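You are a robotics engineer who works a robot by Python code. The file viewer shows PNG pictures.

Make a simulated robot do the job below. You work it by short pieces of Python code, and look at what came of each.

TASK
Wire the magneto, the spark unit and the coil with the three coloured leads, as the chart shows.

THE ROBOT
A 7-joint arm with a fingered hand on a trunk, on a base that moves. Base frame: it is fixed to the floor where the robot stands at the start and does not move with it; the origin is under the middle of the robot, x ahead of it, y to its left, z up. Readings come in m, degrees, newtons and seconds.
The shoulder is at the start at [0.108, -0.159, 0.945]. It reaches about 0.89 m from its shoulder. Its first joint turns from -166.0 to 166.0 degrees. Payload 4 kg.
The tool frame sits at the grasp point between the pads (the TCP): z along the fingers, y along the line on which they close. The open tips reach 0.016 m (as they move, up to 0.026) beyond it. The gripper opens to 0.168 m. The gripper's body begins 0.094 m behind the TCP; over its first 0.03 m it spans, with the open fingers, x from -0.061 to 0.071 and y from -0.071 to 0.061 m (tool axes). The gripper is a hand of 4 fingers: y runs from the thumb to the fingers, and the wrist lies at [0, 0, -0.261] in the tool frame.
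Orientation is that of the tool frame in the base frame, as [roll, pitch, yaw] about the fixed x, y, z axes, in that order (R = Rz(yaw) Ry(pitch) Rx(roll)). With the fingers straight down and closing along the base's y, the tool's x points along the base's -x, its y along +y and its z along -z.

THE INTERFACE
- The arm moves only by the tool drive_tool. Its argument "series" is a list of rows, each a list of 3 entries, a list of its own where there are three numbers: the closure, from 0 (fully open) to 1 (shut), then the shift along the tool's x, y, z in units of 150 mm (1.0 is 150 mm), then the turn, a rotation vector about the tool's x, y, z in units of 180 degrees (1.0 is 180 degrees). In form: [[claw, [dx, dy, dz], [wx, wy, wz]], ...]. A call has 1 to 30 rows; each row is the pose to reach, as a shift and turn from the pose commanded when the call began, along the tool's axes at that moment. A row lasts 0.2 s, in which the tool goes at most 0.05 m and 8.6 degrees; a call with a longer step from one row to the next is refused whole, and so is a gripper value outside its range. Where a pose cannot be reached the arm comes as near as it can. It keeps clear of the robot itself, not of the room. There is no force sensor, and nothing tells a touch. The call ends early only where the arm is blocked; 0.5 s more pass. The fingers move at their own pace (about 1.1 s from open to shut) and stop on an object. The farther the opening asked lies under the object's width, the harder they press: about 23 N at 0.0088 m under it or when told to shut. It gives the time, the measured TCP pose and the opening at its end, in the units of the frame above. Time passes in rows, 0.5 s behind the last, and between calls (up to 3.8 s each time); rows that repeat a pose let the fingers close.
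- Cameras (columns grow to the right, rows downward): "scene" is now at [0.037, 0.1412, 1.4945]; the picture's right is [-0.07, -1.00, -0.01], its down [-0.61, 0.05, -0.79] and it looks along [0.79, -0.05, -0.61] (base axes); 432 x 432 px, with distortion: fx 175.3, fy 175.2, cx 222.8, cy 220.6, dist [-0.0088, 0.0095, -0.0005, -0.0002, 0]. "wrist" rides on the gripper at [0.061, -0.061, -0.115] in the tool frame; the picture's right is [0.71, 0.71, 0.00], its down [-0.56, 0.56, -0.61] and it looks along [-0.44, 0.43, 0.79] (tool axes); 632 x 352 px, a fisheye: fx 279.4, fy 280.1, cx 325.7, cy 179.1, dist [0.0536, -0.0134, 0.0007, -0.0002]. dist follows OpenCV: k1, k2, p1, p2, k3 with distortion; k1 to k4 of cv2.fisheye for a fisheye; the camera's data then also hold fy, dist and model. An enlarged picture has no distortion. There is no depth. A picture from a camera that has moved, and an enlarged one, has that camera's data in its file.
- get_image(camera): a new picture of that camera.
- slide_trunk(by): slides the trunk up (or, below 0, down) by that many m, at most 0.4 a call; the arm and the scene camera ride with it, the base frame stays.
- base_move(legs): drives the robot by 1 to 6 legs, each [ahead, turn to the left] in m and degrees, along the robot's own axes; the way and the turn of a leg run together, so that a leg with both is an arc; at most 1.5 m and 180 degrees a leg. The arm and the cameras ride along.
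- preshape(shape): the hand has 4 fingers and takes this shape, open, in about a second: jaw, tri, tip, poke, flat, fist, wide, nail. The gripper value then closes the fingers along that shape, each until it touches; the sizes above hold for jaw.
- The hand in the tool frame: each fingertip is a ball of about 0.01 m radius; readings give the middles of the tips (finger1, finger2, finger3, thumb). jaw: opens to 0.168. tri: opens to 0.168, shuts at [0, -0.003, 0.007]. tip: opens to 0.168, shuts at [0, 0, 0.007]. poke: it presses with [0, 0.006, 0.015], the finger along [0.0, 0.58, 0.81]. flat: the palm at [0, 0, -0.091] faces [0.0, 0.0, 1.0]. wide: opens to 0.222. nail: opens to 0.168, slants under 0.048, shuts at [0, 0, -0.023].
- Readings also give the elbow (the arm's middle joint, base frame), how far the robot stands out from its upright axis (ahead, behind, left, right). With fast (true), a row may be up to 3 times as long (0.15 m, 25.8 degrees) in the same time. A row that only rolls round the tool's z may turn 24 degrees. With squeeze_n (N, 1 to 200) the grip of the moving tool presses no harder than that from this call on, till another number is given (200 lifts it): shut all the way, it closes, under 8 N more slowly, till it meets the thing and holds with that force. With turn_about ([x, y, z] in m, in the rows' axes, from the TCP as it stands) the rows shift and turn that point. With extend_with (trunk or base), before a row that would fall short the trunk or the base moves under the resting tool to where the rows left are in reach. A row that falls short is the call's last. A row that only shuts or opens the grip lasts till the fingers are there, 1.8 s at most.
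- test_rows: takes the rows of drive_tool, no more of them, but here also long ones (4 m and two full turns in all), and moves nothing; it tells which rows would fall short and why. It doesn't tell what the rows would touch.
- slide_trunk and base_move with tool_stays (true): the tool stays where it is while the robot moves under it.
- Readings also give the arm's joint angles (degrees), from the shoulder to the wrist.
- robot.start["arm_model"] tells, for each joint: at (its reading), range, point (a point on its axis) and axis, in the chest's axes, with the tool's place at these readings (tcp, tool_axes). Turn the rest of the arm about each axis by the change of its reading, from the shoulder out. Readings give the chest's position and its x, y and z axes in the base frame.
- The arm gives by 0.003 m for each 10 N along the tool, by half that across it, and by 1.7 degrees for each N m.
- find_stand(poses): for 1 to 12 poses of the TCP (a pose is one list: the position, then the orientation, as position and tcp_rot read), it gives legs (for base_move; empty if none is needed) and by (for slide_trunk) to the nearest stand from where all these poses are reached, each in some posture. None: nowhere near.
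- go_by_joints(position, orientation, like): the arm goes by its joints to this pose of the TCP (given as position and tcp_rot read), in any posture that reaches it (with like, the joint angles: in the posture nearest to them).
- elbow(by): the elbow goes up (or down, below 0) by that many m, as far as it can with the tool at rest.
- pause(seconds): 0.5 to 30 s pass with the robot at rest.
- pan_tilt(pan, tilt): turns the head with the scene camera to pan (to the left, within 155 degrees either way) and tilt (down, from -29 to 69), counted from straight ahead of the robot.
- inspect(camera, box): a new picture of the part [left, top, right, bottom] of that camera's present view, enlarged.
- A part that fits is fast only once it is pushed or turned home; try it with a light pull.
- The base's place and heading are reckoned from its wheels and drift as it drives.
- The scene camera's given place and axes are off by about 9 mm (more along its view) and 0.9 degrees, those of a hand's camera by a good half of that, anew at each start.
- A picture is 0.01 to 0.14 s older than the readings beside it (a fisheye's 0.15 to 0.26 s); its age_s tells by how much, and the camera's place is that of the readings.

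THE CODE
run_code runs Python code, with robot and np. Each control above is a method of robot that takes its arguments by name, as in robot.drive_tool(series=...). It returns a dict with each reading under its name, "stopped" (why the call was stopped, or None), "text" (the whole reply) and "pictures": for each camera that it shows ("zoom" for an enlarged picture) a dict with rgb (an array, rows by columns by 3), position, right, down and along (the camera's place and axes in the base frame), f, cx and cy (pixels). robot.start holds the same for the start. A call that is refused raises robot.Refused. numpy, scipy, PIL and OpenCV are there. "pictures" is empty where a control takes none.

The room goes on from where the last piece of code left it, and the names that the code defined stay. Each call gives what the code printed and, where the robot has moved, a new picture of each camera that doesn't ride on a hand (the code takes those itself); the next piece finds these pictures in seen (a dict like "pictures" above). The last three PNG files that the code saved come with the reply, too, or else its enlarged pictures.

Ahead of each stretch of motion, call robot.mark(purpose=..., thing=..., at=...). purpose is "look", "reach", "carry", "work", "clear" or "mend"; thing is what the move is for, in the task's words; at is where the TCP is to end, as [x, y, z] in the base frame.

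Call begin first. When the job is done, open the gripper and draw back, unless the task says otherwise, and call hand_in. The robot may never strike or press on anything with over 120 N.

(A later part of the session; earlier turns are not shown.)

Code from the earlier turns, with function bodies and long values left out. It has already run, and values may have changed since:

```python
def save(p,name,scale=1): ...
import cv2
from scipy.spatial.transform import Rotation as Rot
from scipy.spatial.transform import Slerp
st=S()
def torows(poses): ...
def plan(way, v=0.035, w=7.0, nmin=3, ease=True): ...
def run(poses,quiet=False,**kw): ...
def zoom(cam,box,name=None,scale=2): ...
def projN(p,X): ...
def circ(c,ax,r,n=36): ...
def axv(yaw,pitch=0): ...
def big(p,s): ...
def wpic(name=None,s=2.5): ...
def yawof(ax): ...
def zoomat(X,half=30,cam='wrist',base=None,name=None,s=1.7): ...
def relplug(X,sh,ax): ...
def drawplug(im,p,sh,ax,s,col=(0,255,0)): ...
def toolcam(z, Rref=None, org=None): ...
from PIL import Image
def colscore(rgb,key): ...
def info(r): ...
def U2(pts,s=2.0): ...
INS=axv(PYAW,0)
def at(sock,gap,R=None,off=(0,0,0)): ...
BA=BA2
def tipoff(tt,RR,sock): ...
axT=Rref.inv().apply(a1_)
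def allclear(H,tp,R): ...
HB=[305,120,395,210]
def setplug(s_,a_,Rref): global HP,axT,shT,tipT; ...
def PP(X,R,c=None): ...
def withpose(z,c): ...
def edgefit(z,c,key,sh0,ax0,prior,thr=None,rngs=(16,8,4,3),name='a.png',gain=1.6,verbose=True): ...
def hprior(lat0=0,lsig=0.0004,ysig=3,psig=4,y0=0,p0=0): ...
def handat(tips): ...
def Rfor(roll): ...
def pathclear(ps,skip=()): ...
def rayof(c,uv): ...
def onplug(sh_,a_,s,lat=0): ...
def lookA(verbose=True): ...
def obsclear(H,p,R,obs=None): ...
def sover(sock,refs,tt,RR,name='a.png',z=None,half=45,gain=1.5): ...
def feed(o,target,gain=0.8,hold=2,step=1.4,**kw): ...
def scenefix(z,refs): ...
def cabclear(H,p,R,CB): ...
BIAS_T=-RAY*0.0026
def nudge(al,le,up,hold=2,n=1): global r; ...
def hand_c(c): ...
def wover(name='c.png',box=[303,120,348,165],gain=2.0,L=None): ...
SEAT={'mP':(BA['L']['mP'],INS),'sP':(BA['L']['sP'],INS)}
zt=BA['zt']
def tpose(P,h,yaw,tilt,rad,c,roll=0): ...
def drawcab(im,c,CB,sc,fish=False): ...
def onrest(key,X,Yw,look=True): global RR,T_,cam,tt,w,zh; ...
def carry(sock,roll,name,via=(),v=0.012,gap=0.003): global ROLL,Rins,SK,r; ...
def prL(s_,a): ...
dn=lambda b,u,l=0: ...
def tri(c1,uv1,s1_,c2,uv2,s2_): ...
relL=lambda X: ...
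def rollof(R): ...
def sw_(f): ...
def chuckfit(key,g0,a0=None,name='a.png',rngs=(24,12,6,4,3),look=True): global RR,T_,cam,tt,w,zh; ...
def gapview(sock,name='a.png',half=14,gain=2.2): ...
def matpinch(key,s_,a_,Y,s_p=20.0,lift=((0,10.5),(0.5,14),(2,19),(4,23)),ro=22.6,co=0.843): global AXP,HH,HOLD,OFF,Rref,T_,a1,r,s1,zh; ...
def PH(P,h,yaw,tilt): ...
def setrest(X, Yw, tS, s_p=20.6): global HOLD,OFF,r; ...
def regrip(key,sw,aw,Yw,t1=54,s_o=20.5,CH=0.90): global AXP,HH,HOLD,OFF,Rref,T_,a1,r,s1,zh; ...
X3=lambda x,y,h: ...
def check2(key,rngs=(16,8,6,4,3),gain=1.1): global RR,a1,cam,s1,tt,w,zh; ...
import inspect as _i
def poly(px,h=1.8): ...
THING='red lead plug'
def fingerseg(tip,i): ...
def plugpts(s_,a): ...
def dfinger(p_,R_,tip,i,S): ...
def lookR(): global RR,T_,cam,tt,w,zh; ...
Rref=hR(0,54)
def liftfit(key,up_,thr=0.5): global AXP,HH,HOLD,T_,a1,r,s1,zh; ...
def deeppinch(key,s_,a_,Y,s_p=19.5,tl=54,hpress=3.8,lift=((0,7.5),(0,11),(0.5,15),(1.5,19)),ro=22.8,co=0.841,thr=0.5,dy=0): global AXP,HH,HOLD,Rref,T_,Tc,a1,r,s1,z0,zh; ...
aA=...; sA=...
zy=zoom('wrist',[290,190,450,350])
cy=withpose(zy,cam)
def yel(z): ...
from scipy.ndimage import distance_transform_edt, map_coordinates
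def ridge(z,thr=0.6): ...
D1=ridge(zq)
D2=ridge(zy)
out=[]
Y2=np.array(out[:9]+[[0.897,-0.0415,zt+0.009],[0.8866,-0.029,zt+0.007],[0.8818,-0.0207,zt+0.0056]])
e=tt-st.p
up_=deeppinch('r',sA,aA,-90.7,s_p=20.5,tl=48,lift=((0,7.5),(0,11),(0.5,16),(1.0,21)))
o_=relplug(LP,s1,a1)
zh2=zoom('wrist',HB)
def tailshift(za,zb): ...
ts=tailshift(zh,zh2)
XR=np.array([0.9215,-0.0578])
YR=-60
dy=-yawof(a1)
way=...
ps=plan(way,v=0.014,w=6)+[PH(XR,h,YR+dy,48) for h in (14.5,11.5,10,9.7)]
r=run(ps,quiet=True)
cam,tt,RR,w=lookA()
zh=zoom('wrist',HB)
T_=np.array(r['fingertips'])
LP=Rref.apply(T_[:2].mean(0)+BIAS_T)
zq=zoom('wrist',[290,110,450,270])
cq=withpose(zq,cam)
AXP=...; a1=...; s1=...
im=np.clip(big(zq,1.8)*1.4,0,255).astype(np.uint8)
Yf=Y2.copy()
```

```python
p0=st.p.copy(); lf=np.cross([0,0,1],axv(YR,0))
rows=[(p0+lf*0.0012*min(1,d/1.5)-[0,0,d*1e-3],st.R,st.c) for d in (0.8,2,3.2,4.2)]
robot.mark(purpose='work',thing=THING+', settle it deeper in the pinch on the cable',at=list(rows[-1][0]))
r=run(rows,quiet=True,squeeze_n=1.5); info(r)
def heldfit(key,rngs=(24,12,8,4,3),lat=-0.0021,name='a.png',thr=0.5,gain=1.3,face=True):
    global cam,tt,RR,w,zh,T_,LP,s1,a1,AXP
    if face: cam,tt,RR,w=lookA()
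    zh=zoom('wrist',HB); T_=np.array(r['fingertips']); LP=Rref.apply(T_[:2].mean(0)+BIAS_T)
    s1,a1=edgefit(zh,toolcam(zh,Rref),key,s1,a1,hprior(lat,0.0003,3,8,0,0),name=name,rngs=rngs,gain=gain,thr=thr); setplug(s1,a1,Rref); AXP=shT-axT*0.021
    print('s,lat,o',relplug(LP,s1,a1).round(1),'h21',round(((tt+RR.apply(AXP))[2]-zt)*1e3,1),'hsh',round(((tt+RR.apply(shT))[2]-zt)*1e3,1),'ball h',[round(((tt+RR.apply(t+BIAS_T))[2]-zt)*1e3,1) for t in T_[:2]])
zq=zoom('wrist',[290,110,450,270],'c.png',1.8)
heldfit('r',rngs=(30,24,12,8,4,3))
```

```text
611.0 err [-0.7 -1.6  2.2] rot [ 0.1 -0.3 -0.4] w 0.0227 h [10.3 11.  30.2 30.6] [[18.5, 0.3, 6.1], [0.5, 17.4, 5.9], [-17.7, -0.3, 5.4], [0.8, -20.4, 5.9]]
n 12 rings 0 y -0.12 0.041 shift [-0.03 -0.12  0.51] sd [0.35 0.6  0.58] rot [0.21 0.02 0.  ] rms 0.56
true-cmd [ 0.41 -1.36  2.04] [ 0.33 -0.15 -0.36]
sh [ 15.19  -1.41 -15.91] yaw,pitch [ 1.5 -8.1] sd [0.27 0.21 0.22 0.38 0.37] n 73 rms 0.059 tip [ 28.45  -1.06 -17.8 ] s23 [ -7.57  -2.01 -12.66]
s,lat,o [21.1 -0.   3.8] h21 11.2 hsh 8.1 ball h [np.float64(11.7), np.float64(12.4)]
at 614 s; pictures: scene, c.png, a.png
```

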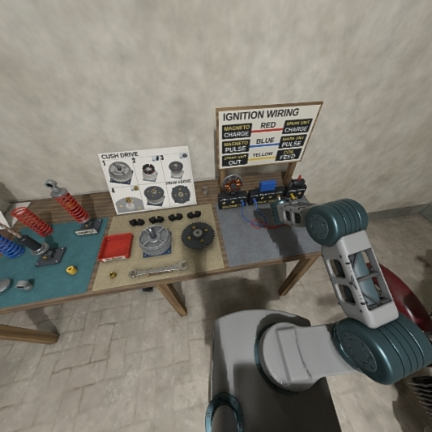

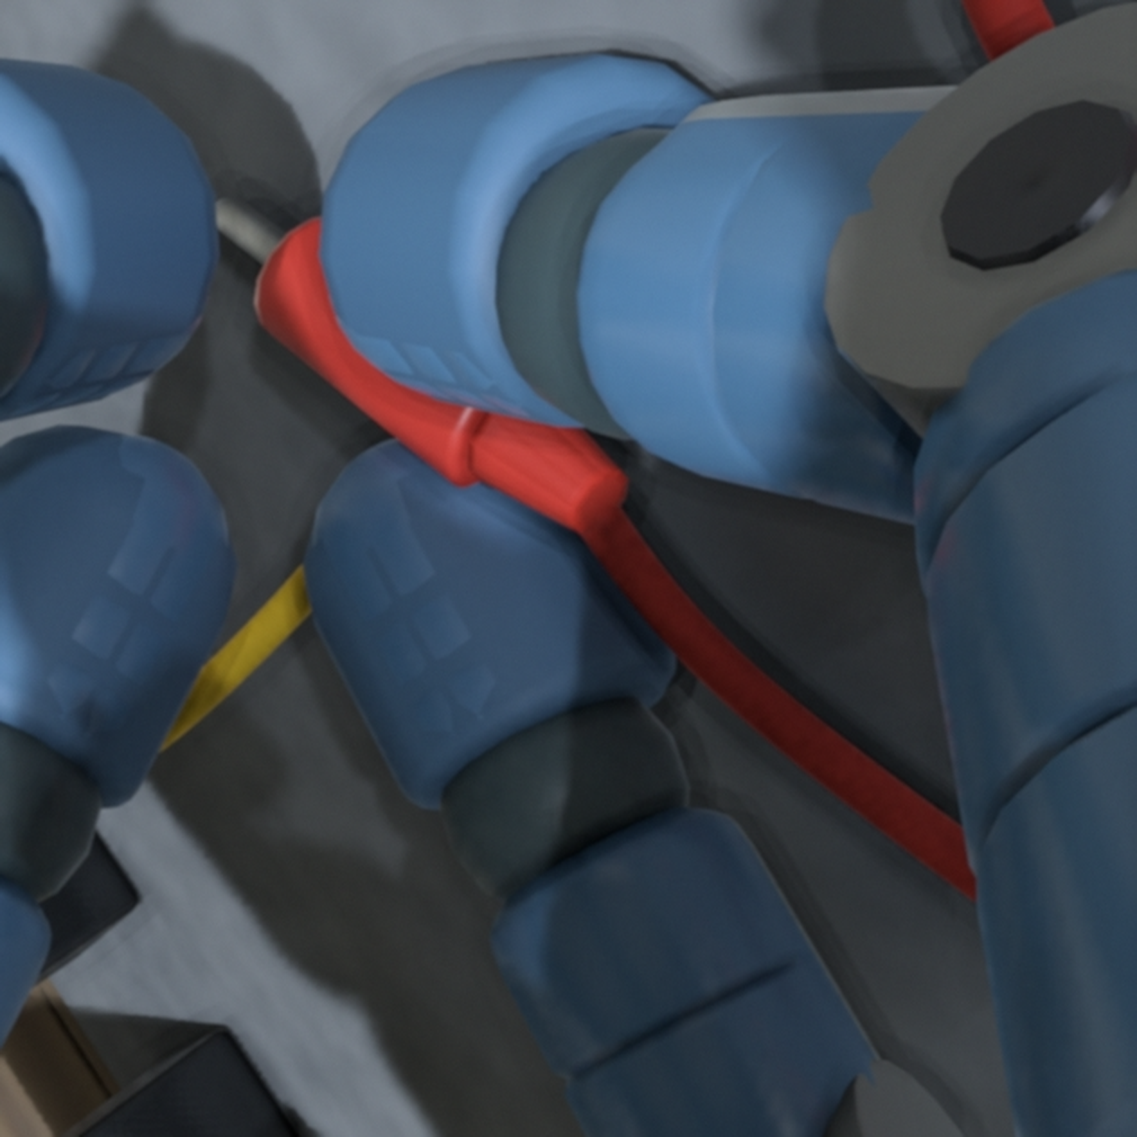

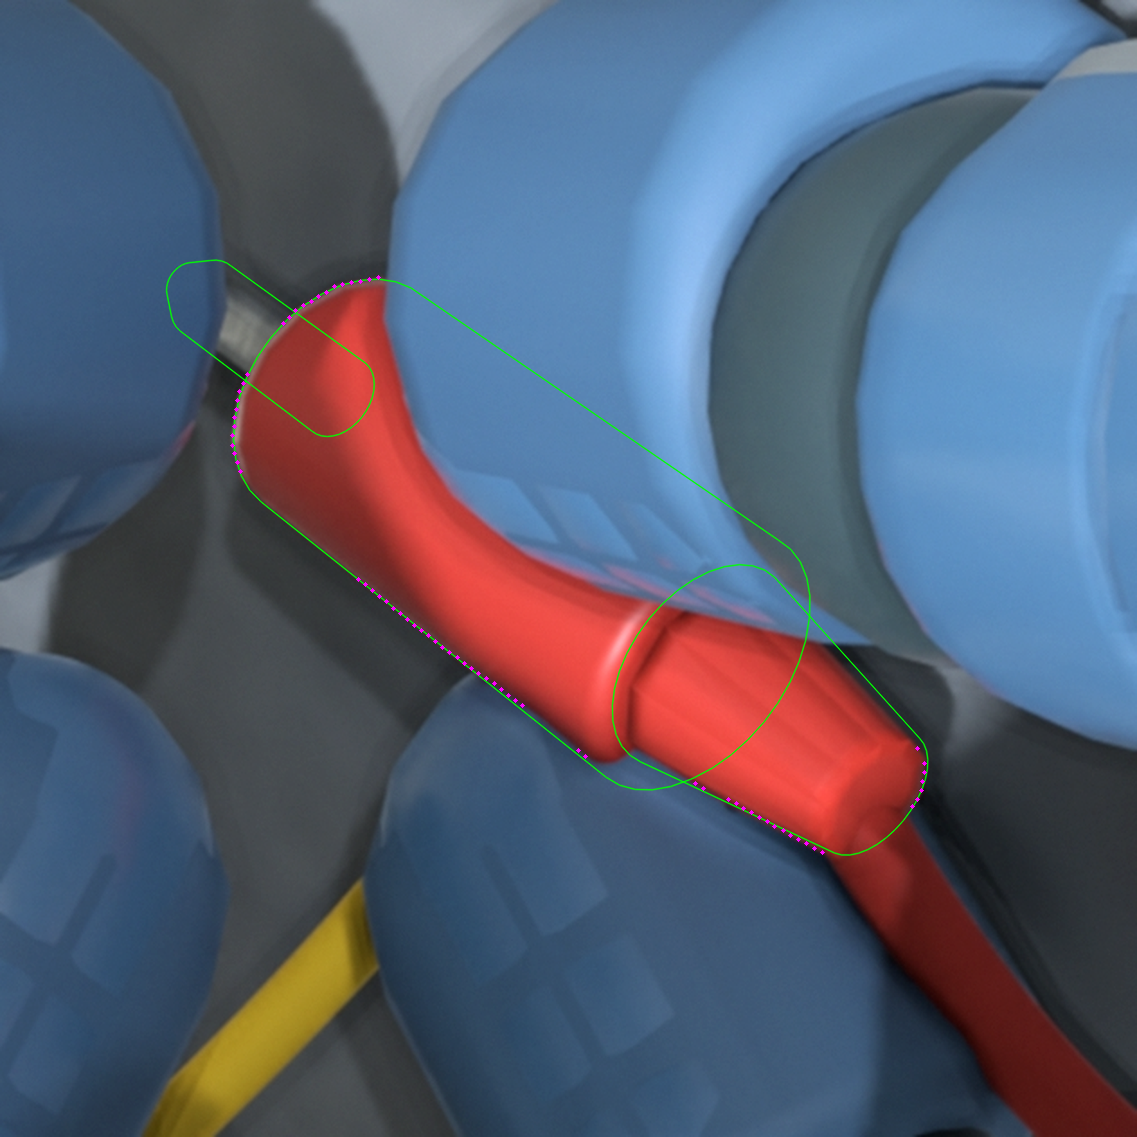

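```python
p0=st.p.copy()
rows=[(p0+[0,0,d*1e-3],st.R,st.c) for d in (0,0,2,5.5,10,15,18)]
robot.mark(purpose='carry',thing=THING,at=list(rows[-1][0]))
r=run(rows,quiet=True,squeeze_n=4); info(r)
heldfit('r',rngs=(24,12,8,4,3)); HH=handat(T_+BIAS_T); HOLD=np.vstack([HH,HP]); save(w,'b.png',2)
print('offset at pinch',round((LP-(s1-a1*((s1-LP)@a1)))[2]*1e3,2))
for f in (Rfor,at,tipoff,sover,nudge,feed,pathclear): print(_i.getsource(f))
```

```text
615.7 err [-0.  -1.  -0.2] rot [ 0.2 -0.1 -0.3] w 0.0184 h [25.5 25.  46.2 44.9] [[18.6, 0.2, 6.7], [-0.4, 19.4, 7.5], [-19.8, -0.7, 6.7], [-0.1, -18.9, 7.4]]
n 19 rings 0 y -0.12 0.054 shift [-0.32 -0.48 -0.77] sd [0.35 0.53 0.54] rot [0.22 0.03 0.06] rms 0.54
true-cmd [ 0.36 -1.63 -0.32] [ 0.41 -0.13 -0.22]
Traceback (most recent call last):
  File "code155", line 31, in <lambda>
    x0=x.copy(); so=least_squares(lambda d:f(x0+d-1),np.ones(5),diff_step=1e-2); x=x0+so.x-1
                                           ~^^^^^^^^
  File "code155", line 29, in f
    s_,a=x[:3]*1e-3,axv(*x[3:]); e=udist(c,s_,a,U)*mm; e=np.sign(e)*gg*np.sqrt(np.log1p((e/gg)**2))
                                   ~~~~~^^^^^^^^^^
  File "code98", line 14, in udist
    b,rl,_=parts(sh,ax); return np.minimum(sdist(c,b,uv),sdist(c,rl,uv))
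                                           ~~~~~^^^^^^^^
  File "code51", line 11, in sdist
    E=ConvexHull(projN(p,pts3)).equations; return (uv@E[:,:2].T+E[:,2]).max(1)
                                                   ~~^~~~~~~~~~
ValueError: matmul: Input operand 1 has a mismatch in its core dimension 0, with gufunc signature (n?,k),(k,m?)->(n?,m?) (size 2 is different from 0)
at 616 s; pictures: scene, 1659_zoom.png, 1660_zoom.png, 1661_zoom.png
```

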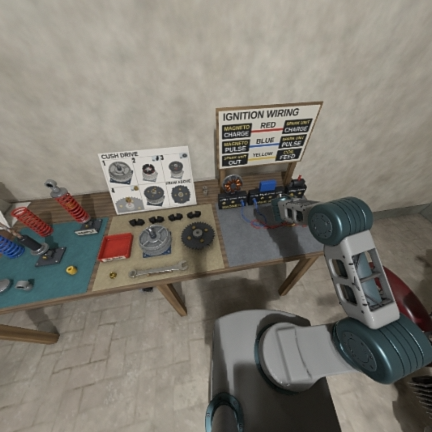

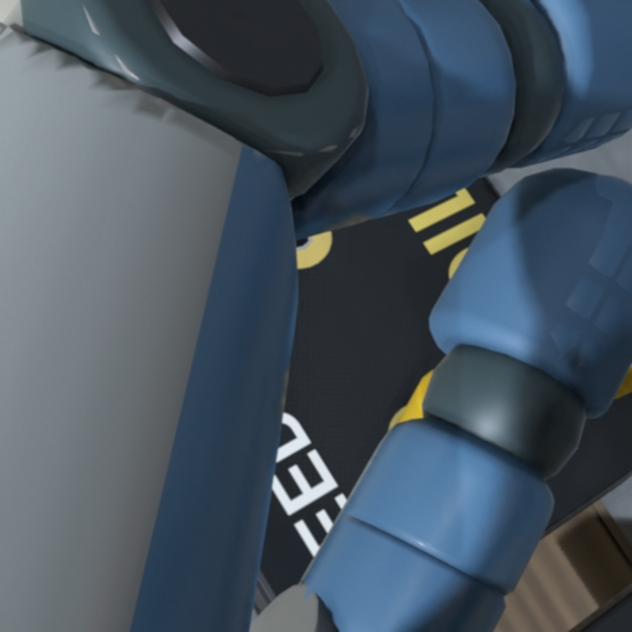

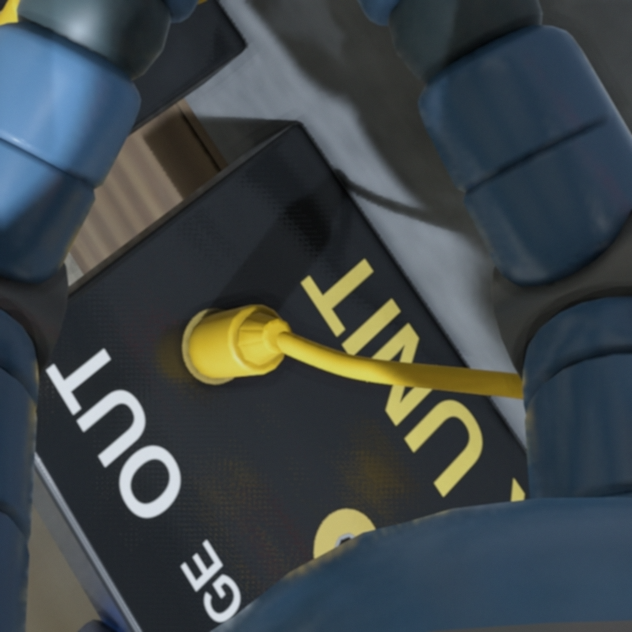

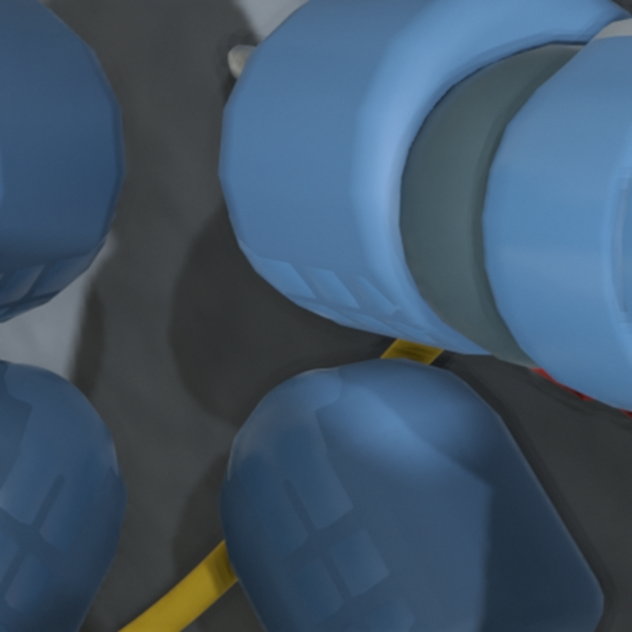

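```python
HOLD=None; T_=np.array(r['fingertips']); e=tt-st.p; OFF=np.array([e[0],e[1],-0.0003]); Xm=tt+RR.apply(T_[:2].mean(0)+BIAS_T); print(Xm); Yh=yawof(st.R.apply([-1,-1,0]))
rows=[tpose(Xm,h,Yh,48,rad,0.838) for h,rad in ((25,21),(20.5,23),(16,23),(13.5,23),(12.8,23))]
robot.mark(purpose='mend',thing=THING,at=list(rows[-1][0]))
r=run(rows,quiet=True,squeeze_n=200); info(r)
sw,aw=onrest('r',Xm,Yh); save(w,'b.png',2)
```

```text
[ 0.9242 -0.0589  0.8299]
616.9 err [-0.5 -1.6  0.7] rot [ 0.2 -0.1 -0.3] w 0.0276 h [12.5 12.1 36.5 35.5] [[23.3, -0.8, 6.4], [-0.1, 22.4, 7.3], [-22.7, 0.3, 5.9], [0.5, -22.8, 7.1]]
n 16 rings 0 y -0.127 0.041 shift [0.32 1.41 0.37] sd [0.33 0.57 0.56] rot [0.17 0.01 0.06] rms 0.59
true-cmd [ 0.2  -1.89  0.7 ] [ 0.36 -0.15 -0.31]
sh [933.13 -78.15 809.65] yaw,pitch [-63.7 -11.2] sd [0.6  0.26 0.43 0.84 0.76] n 65 rms 0.078 tip [938.95 -89.93 807.04] s23 [923.13 -57.93 814.14]
h sh 6.5 h s21 10.6 balls (along,left,up) [array([-20.9, -16.6,   3.6]), array([-22.3,  16.3,   3. ])] h [np.float64(14.1), np.float64(13.7)]
at 617 s; pictures: scene, a.png, b.png
```

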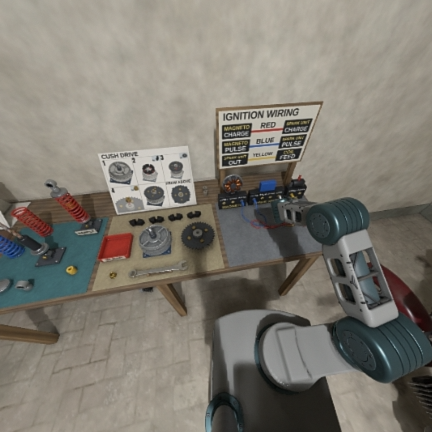

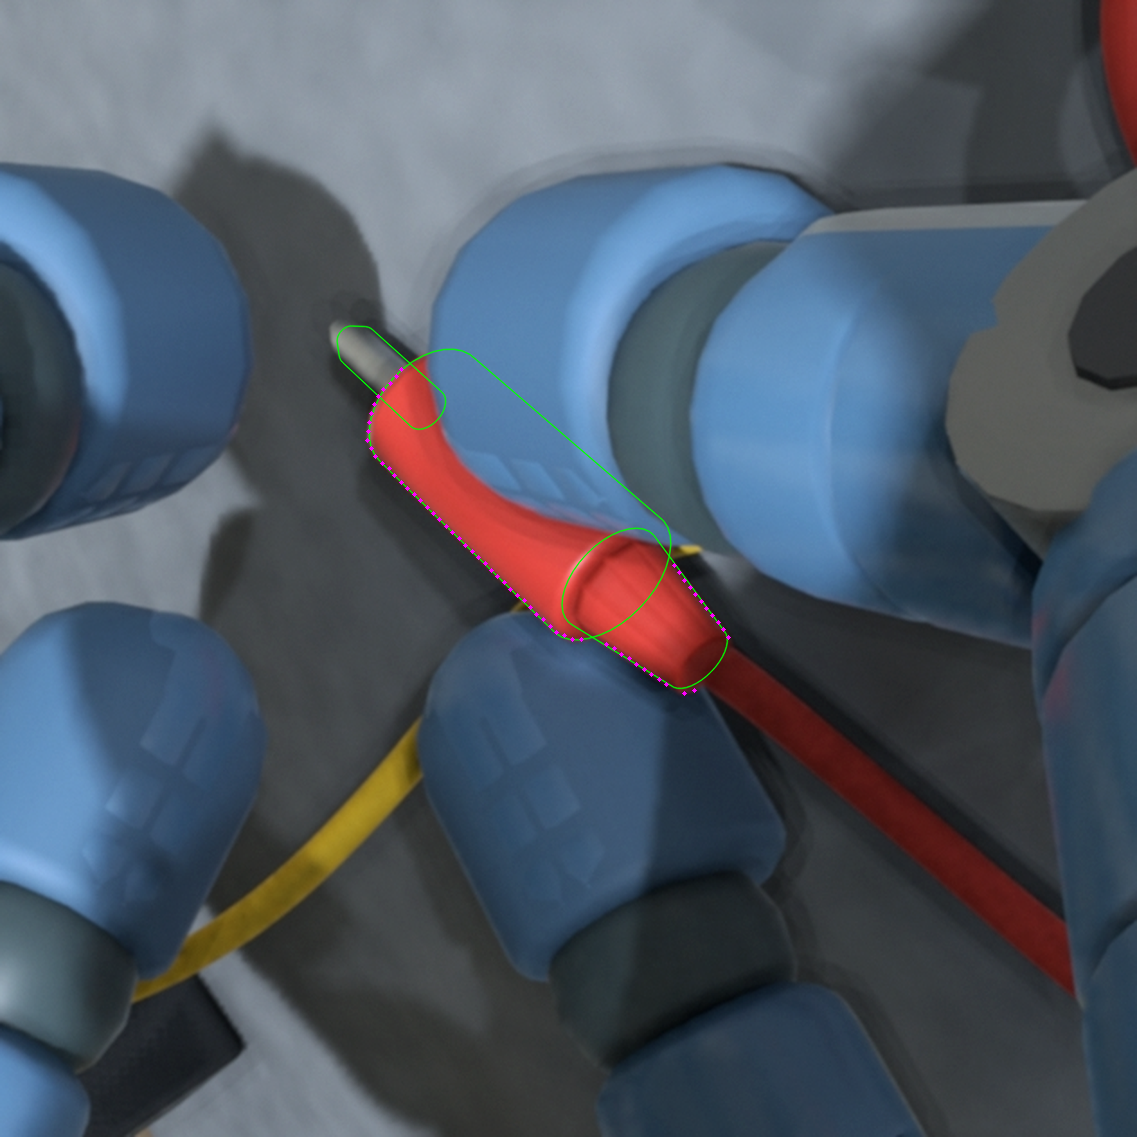

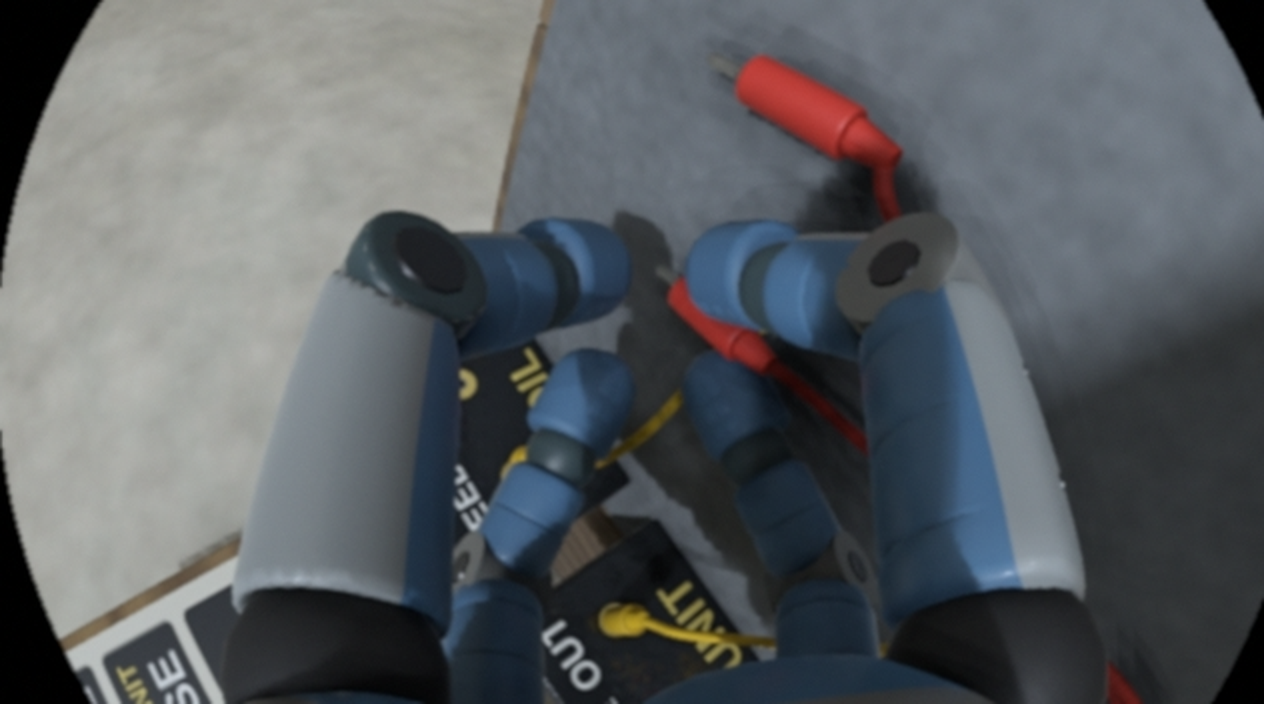

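```python
robot.mark(purpose='reach',thing=THING,at=list(tpose(onplug(sw,aw,20.3),8.3,-63.5,45.5,19.2,0.9)[0]))
regrip('r',sw,aw,-63.5,t1=45.5,s_o=20.5,CH=0.905)
LP=Rref.apply(T_[:2].mean(0)+BIAS_T)
```

```text
618.5 err [-1.3 -0.6  1.7] rot [-0.3 -0.2 -0.1] w 0.0274 h [ 8.2  8.2 31.2 30.3] [[21.8, 0.4, 6.3], [0.2, 22.8, 5.8], [-22.7, 0.3, 5.9], [0.5, -22.8, 7.1]]
619.5 err [-0.7 -0.7  3.2] rot [-0.3 -0.4 -0. ] w 0.016 h [ 9.7 10.1 28.9 27.8] [[18.1, -0.2, 7.3], [-0.1, 17.7, 7.0], [-17.9, -0.3, 6.2], [0.7, -17.3, 6.5]]
620.7 err [-1.7  0.9 -0.3] rot [-0.2  0.  -0.1] w 0.016 h [20.4 20.1 39.4 38.4] [[18.6, 0.0, 6.7], [0.4, 19.0, 6.6], [-18.4, 0.3, 6.1], [0.7, -17.3, 6.5]]
sh [ 18.21  -2.44 -15.39] yaw,pitch [-2.1  2.6] sd [0.33 0.24 0.2  0.44 0.44] n 116 rms 0.039 tip [ 31.59  -2.93 -14.79] s23 [ -4.75  -1.62 -16.42]
t_rel 54.2 s,lat,o [21.5  0.1  1.9]
at 621 s; pictures: scene, a.png
```

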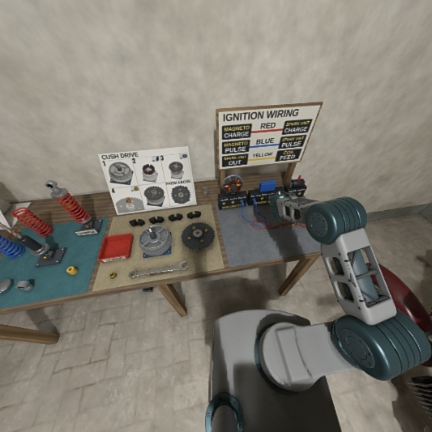

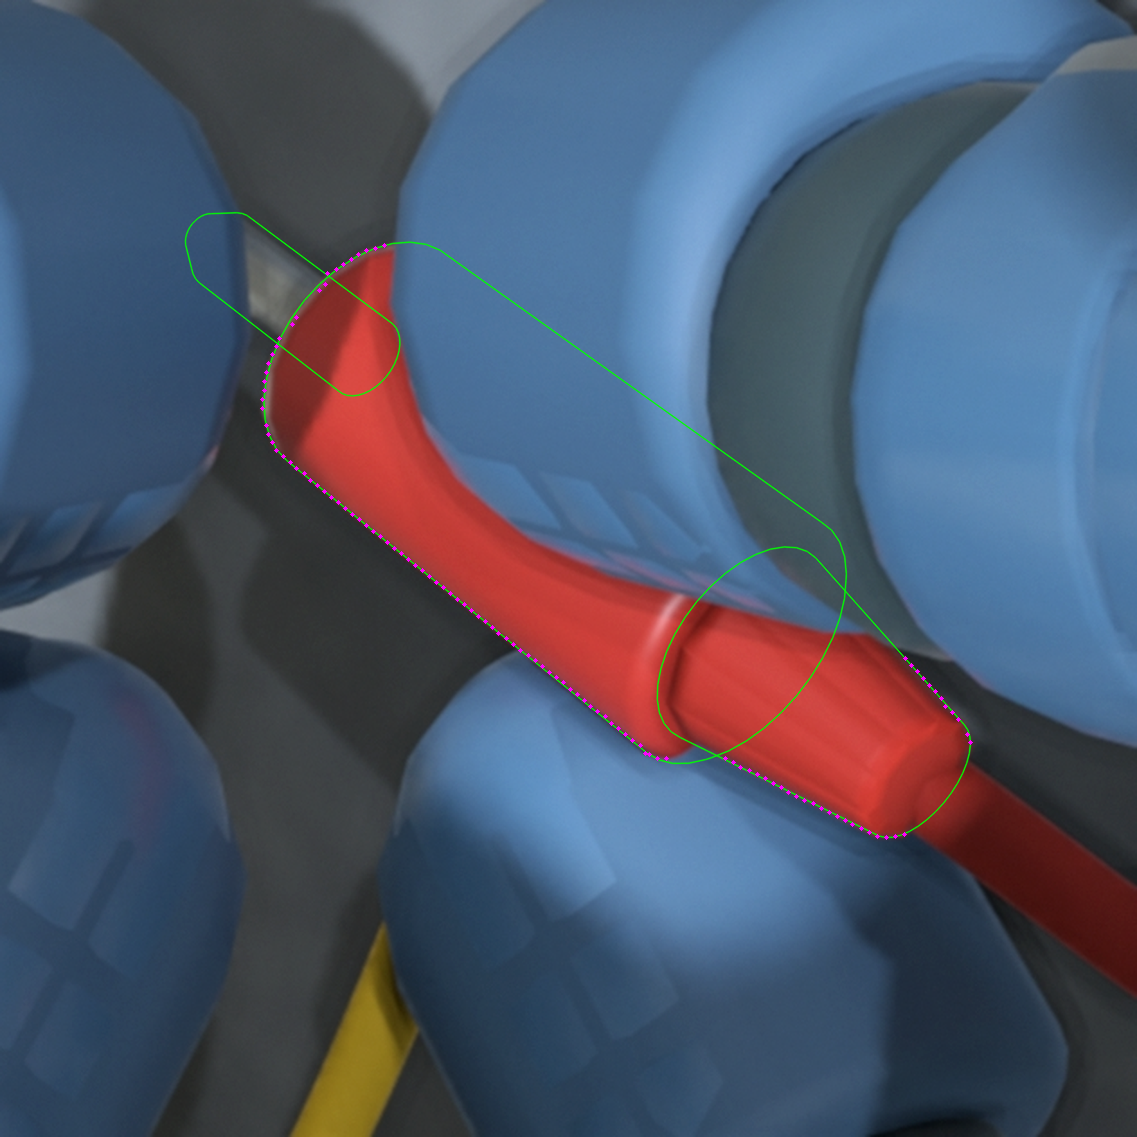

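```python
TCH=np.array([[16.0,0.7,5.1],[-0.5,18.5,5.2],[-7.7,0.1,0.9],[-0.2,-9.9,2.3]])*1e-3; HCH=handat(TCH+BIAS_T)
for sock in ('mC','sC'):
  for roll in (-32,-27,-22,-16,-10,-4):
    R_=Rfor(roll); p_=at(sock,-0.0139,R_)+[0,0,-0.0016]
    t=robot.test_rows(series=torows([(p_,R_,st.c)]))['text'][:14]
    print(sock,roll,allclear(HCH,p_,R_),{k:v for k,v in obsclear(HCH,p_,R_,SEAT).items() if v<25},'open',min(obsclear(hand_c(0.84),p_,R_,SEAT).values()),allclear(hand_c(0.84),p_,R_),t)
```

```text
mC -32 {'table': np.float64(17.1), 'mag': np.float64(1.6), 'stator': np.float64(18.9)} {'mP': 9.8} open 5.6 {'table': np.float64(13.7), 'mag': np.float64(-7.8), 'sp': np.float64(18.2), 'stator': np.float64(6.3)} every row is i
mC -27 {'mag': np.float64(1.6), 'stator': np.float64(18.8)} {'mP': 12.5} open 9.2 {'table': np.float64(17.3), 'mag': np.float64(-7.8), 'stator': np.float64(6.5)} every row is i
mC -22 {'mag': np.float64(1.6), 'stator': np.float64(18.7)} {'mP': 11.7} open 11.9 {'mag': np.float64(-7.8), 'stator': np.float64(6.8)} every row is i
mC -16 {'mag': np.float64(1.6), 'stator': np.float64(18.7)} {'mP': 11.2} open 10.4 {'mag': np.float64(-7.8), 'stator': np.float64(7.4)} every row is i
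mC -10 {'mag': np.float64(1.6), 'stator': np.float64(17.4)} {'mP': 11.1} open 9.3 {'mag': np.float64(-7.8), 'stator': np.float64(8.2)} every row is i
mC -4 {'mag': np.float64(1.6), 'stator': np.float64(16.4)} {'mP': 11.6} open 8.9 {'mag': np.float64(-7.8), 'stator': np.float64(8.3)} every row is i
sC -32 {'table': np.float64(17.0), 'sp': np.float64(1.5), 'blue': np.float64(15.5)} {'sO': 8.9} open 4.6 {'table': np.float64(13.6), 'sp': np.float64(-7.9), 'coilbox': np.float64(19.1), 'blue': np.float64(3.2)} every row is i
sC -27 {'sp': np.float64(1.5), 'blue': np.float64(15.4)} {'sO': 10.8} open 8.1 {'table': np.float64(17.3), 'sp': np.float64(-7.9), 'blue': np.float64(3.3)} every row is i
sC -22 {'sp': np.float64(1.5), 'blue': np.float64(15.4)} {'sO': 9.9} open 10.1 {'sp': np.float64(-7.9), 'blue': np.float64(3.5)} every row is i
sC -16 {'sp': np.float64(1.5), 'blue': np.float64(15.0)} {'sO': 9.3} open 8.6 {'sp': np.float64(-7.9), 'blue': np.float64(3.9)} every row is i
sC -10 {'sp': np.float64(1.5), 'blue': np.float64(13.5)} {'sO': 9.3} open 7.6 {'sp': np.float64(-7.9), 'blue': np.float64(4.6)} every row is i
sC -4 {'sp': np.float64(1.5), 'blue': np.float64(12.7)} {'sO': 9.7} open 7.1 {'sp': np.float64(-7.9), 'blue': np.float64(4.6)} every row is i
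at 621 s; pictures: scene
```

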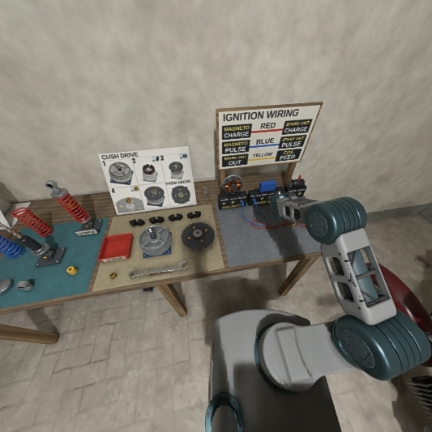

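```python
Rf_=Rfor(-22); sl=Slerp([0,1],Rot.concatenate([st.R,Rf_])); print(st.p+st.R.apply(AXP))
via=[PP(X3(0.922,-0.048,38),sl(0.08)),PP(X3(0.925,0.01,56),sl(0.33)),PP(X3(0.932,0.10,60),sl(0.62)),PP(X3(0.95,0.19,57),sl(0.86)),PP(X3(0.98,0.243,49),sl(0.98))]
ps=plan(via,v=0.018,w=6.5); print(len(ps),pathclear(ps),[min(obsclear(HOLD,p,R,SEAT).values()) for p,R,c in ps][::2],[cabclear(HOLD,p,R,Y2) for p,R,c in ps][:4])
carry('mC',-22,'red lead plug, to magneto CHARGE',via=via,v=0.018); print(r['joint angles'])
w=wpic('c.png',2)
o=check2('r')
```

```text
[ 0.9245 -0.0596  0.8225]
21 (np.float64(17.0), 'table', 0) [61.8, 73.0, 70.6, 67.1, 77.3, 77.7, 55.6, 50.3, 38.6, 27.4, 29.4] [5.4, 14.4, 20.6, 26.1]
28 (np.float64(2.7), 'mag', 25) 16.0
626.9 err [-0.2 -1.4 -0.6] rot [ 0.   0.  -0.2] w 0.0159 h [41.4 51.8 71.5 60.7] [[17.9, 0.6, 7.6], [-0.4, 17.3, 7.3], [-18.4, 0.3, 6.1], [0.7, -17.3, 6.5]]
[85.4, -106.9, 47.5, 91.3, -5.4, -16.6, -113.4]
sh [ 18.58  -1.7  -15.11] yaw,pitch [-0.6  3.2] sd [0.23 0.18 0.15 0.32 0.33] n 109 rms 0.045 tip [ 31.95  -1.85 -14.37] s23 [ -4.39  -1.46 -16.38]
s,lat,o [21.9 -0.1  1.6]
n 15 rings 0 y 0.19 0.316 shift [-0.8   0.24 -0.09] sd [0.38 0.25 0.31] rot [0.17 0.06 0.02] rms 0.65
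true-cmd [-0.69 -0.91  0.91] [ 0.15  0.04 -0.18]
tip along,left,up [-3.12 -0.32  1.99] yaw,pitch err 0.9 1.1
at 627 s; pictures: scene, c.png, b.png, a.png
```

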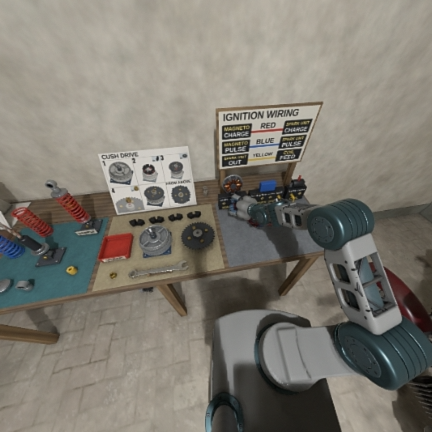

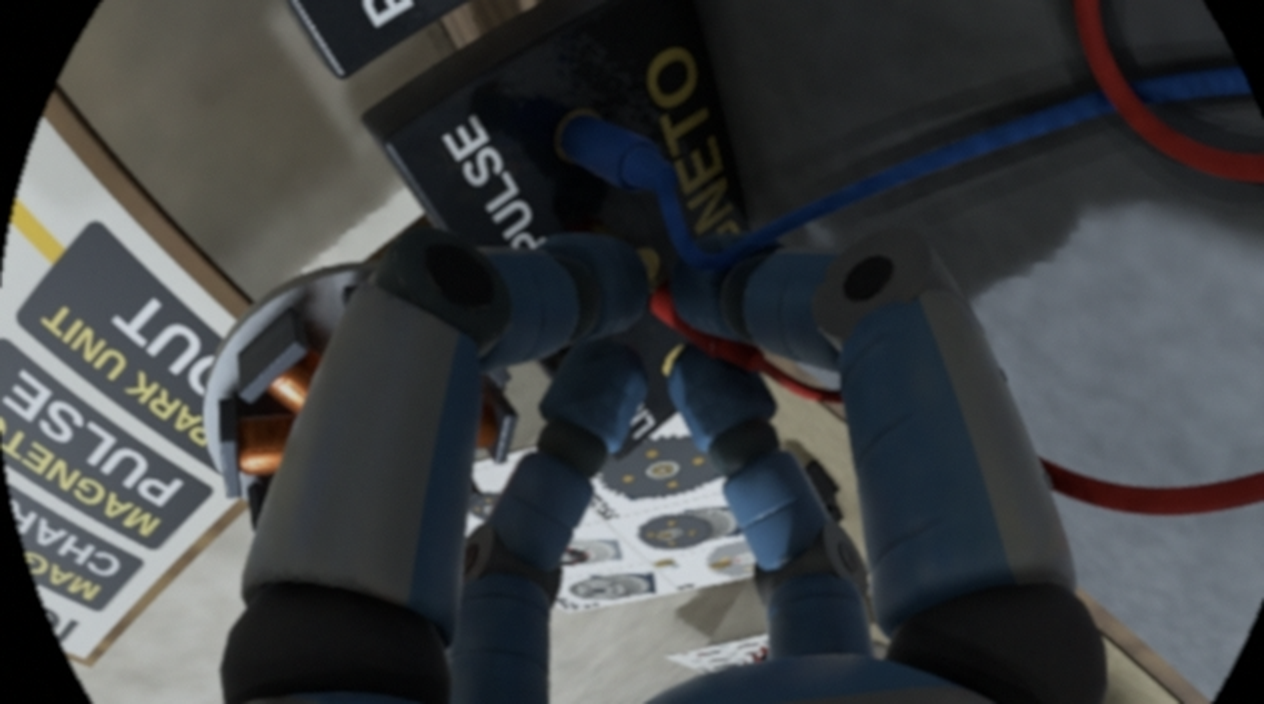

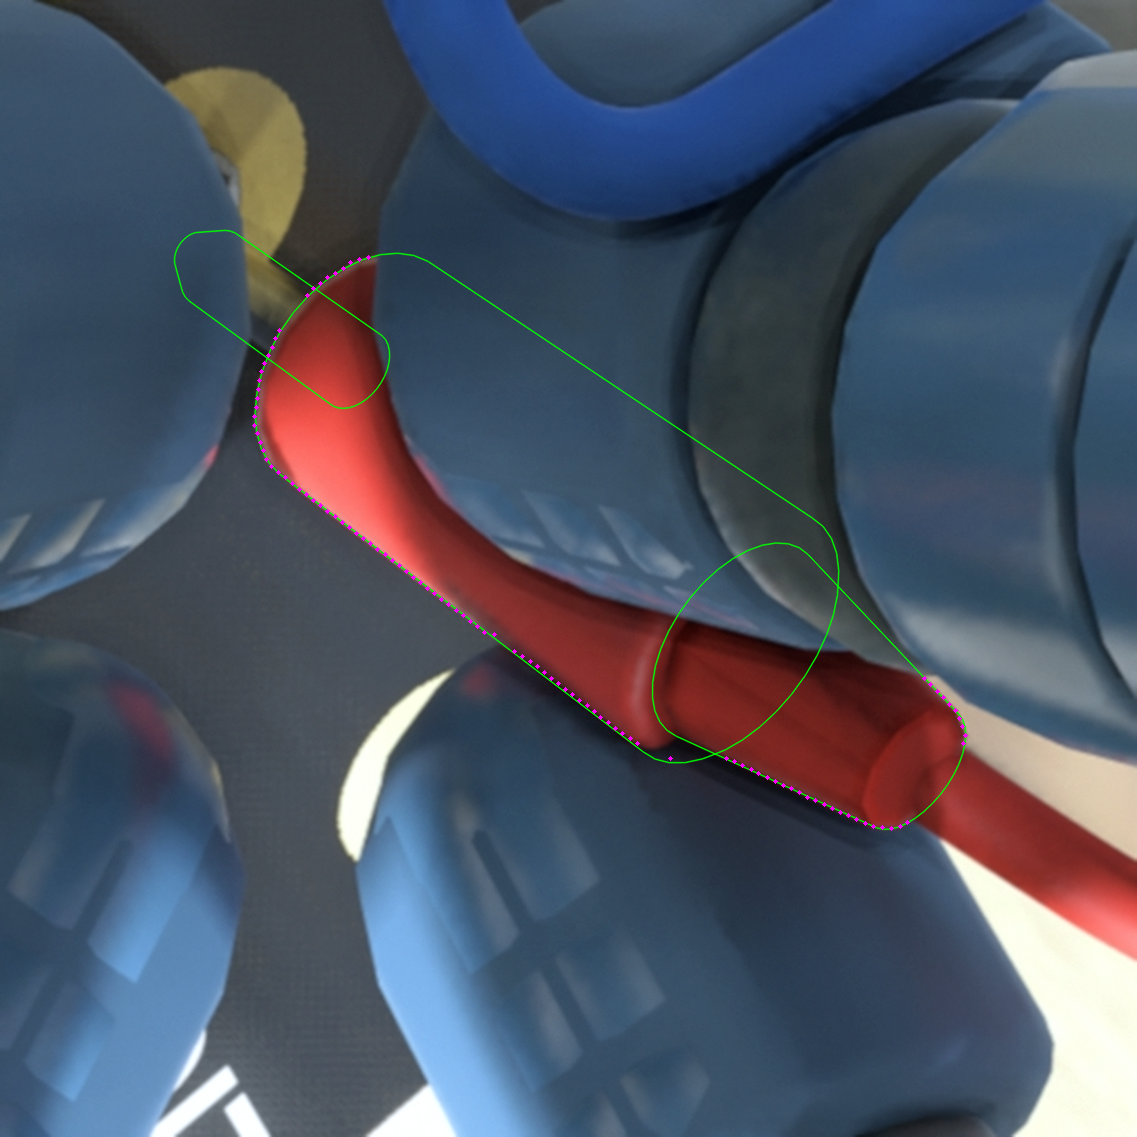

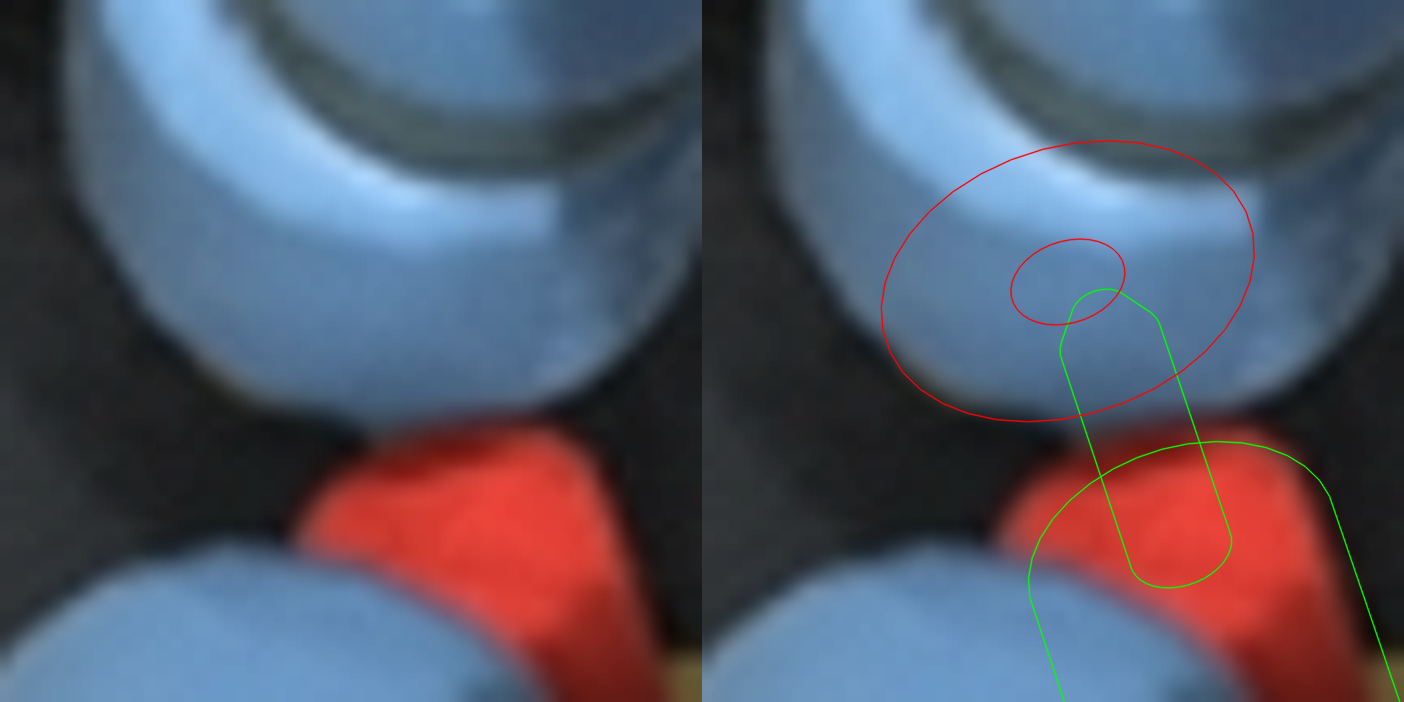

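```python
wover('c.png',box=[303,112,353,162],gain=2.0)
zS=zoomat(BA['L']['mC']+[0,0.0,0],22,'scene'); cS_=scenefix(zS,[]); im=np.clip(big(zS,2.8).astype(float)*1.4,0,255).astype(np.uint8)
drawplug(im,cS_,tt+RR.apply(shT),RR.apply(axT),2.8)
for n in ('mL','mC','mP','sP'):
    uv=(projN(cS_,circ(BA['L'][n],INS,0.0072))+.5)*2.8-.5; cv2.polylines(im,[(uv*16).astype(np.int32)],True,(255,0,0),1,cv2.LINE_AA,4)
drawplug(im,cS_,BA['L']['mP'],INS,2.8)
Image.fromarray(im).save('a.png'); zoom('scene',[225,175,315,265],'b.png',2.8)
```

```text
at 627 s; pictures: c.png, a.png, b.png
```

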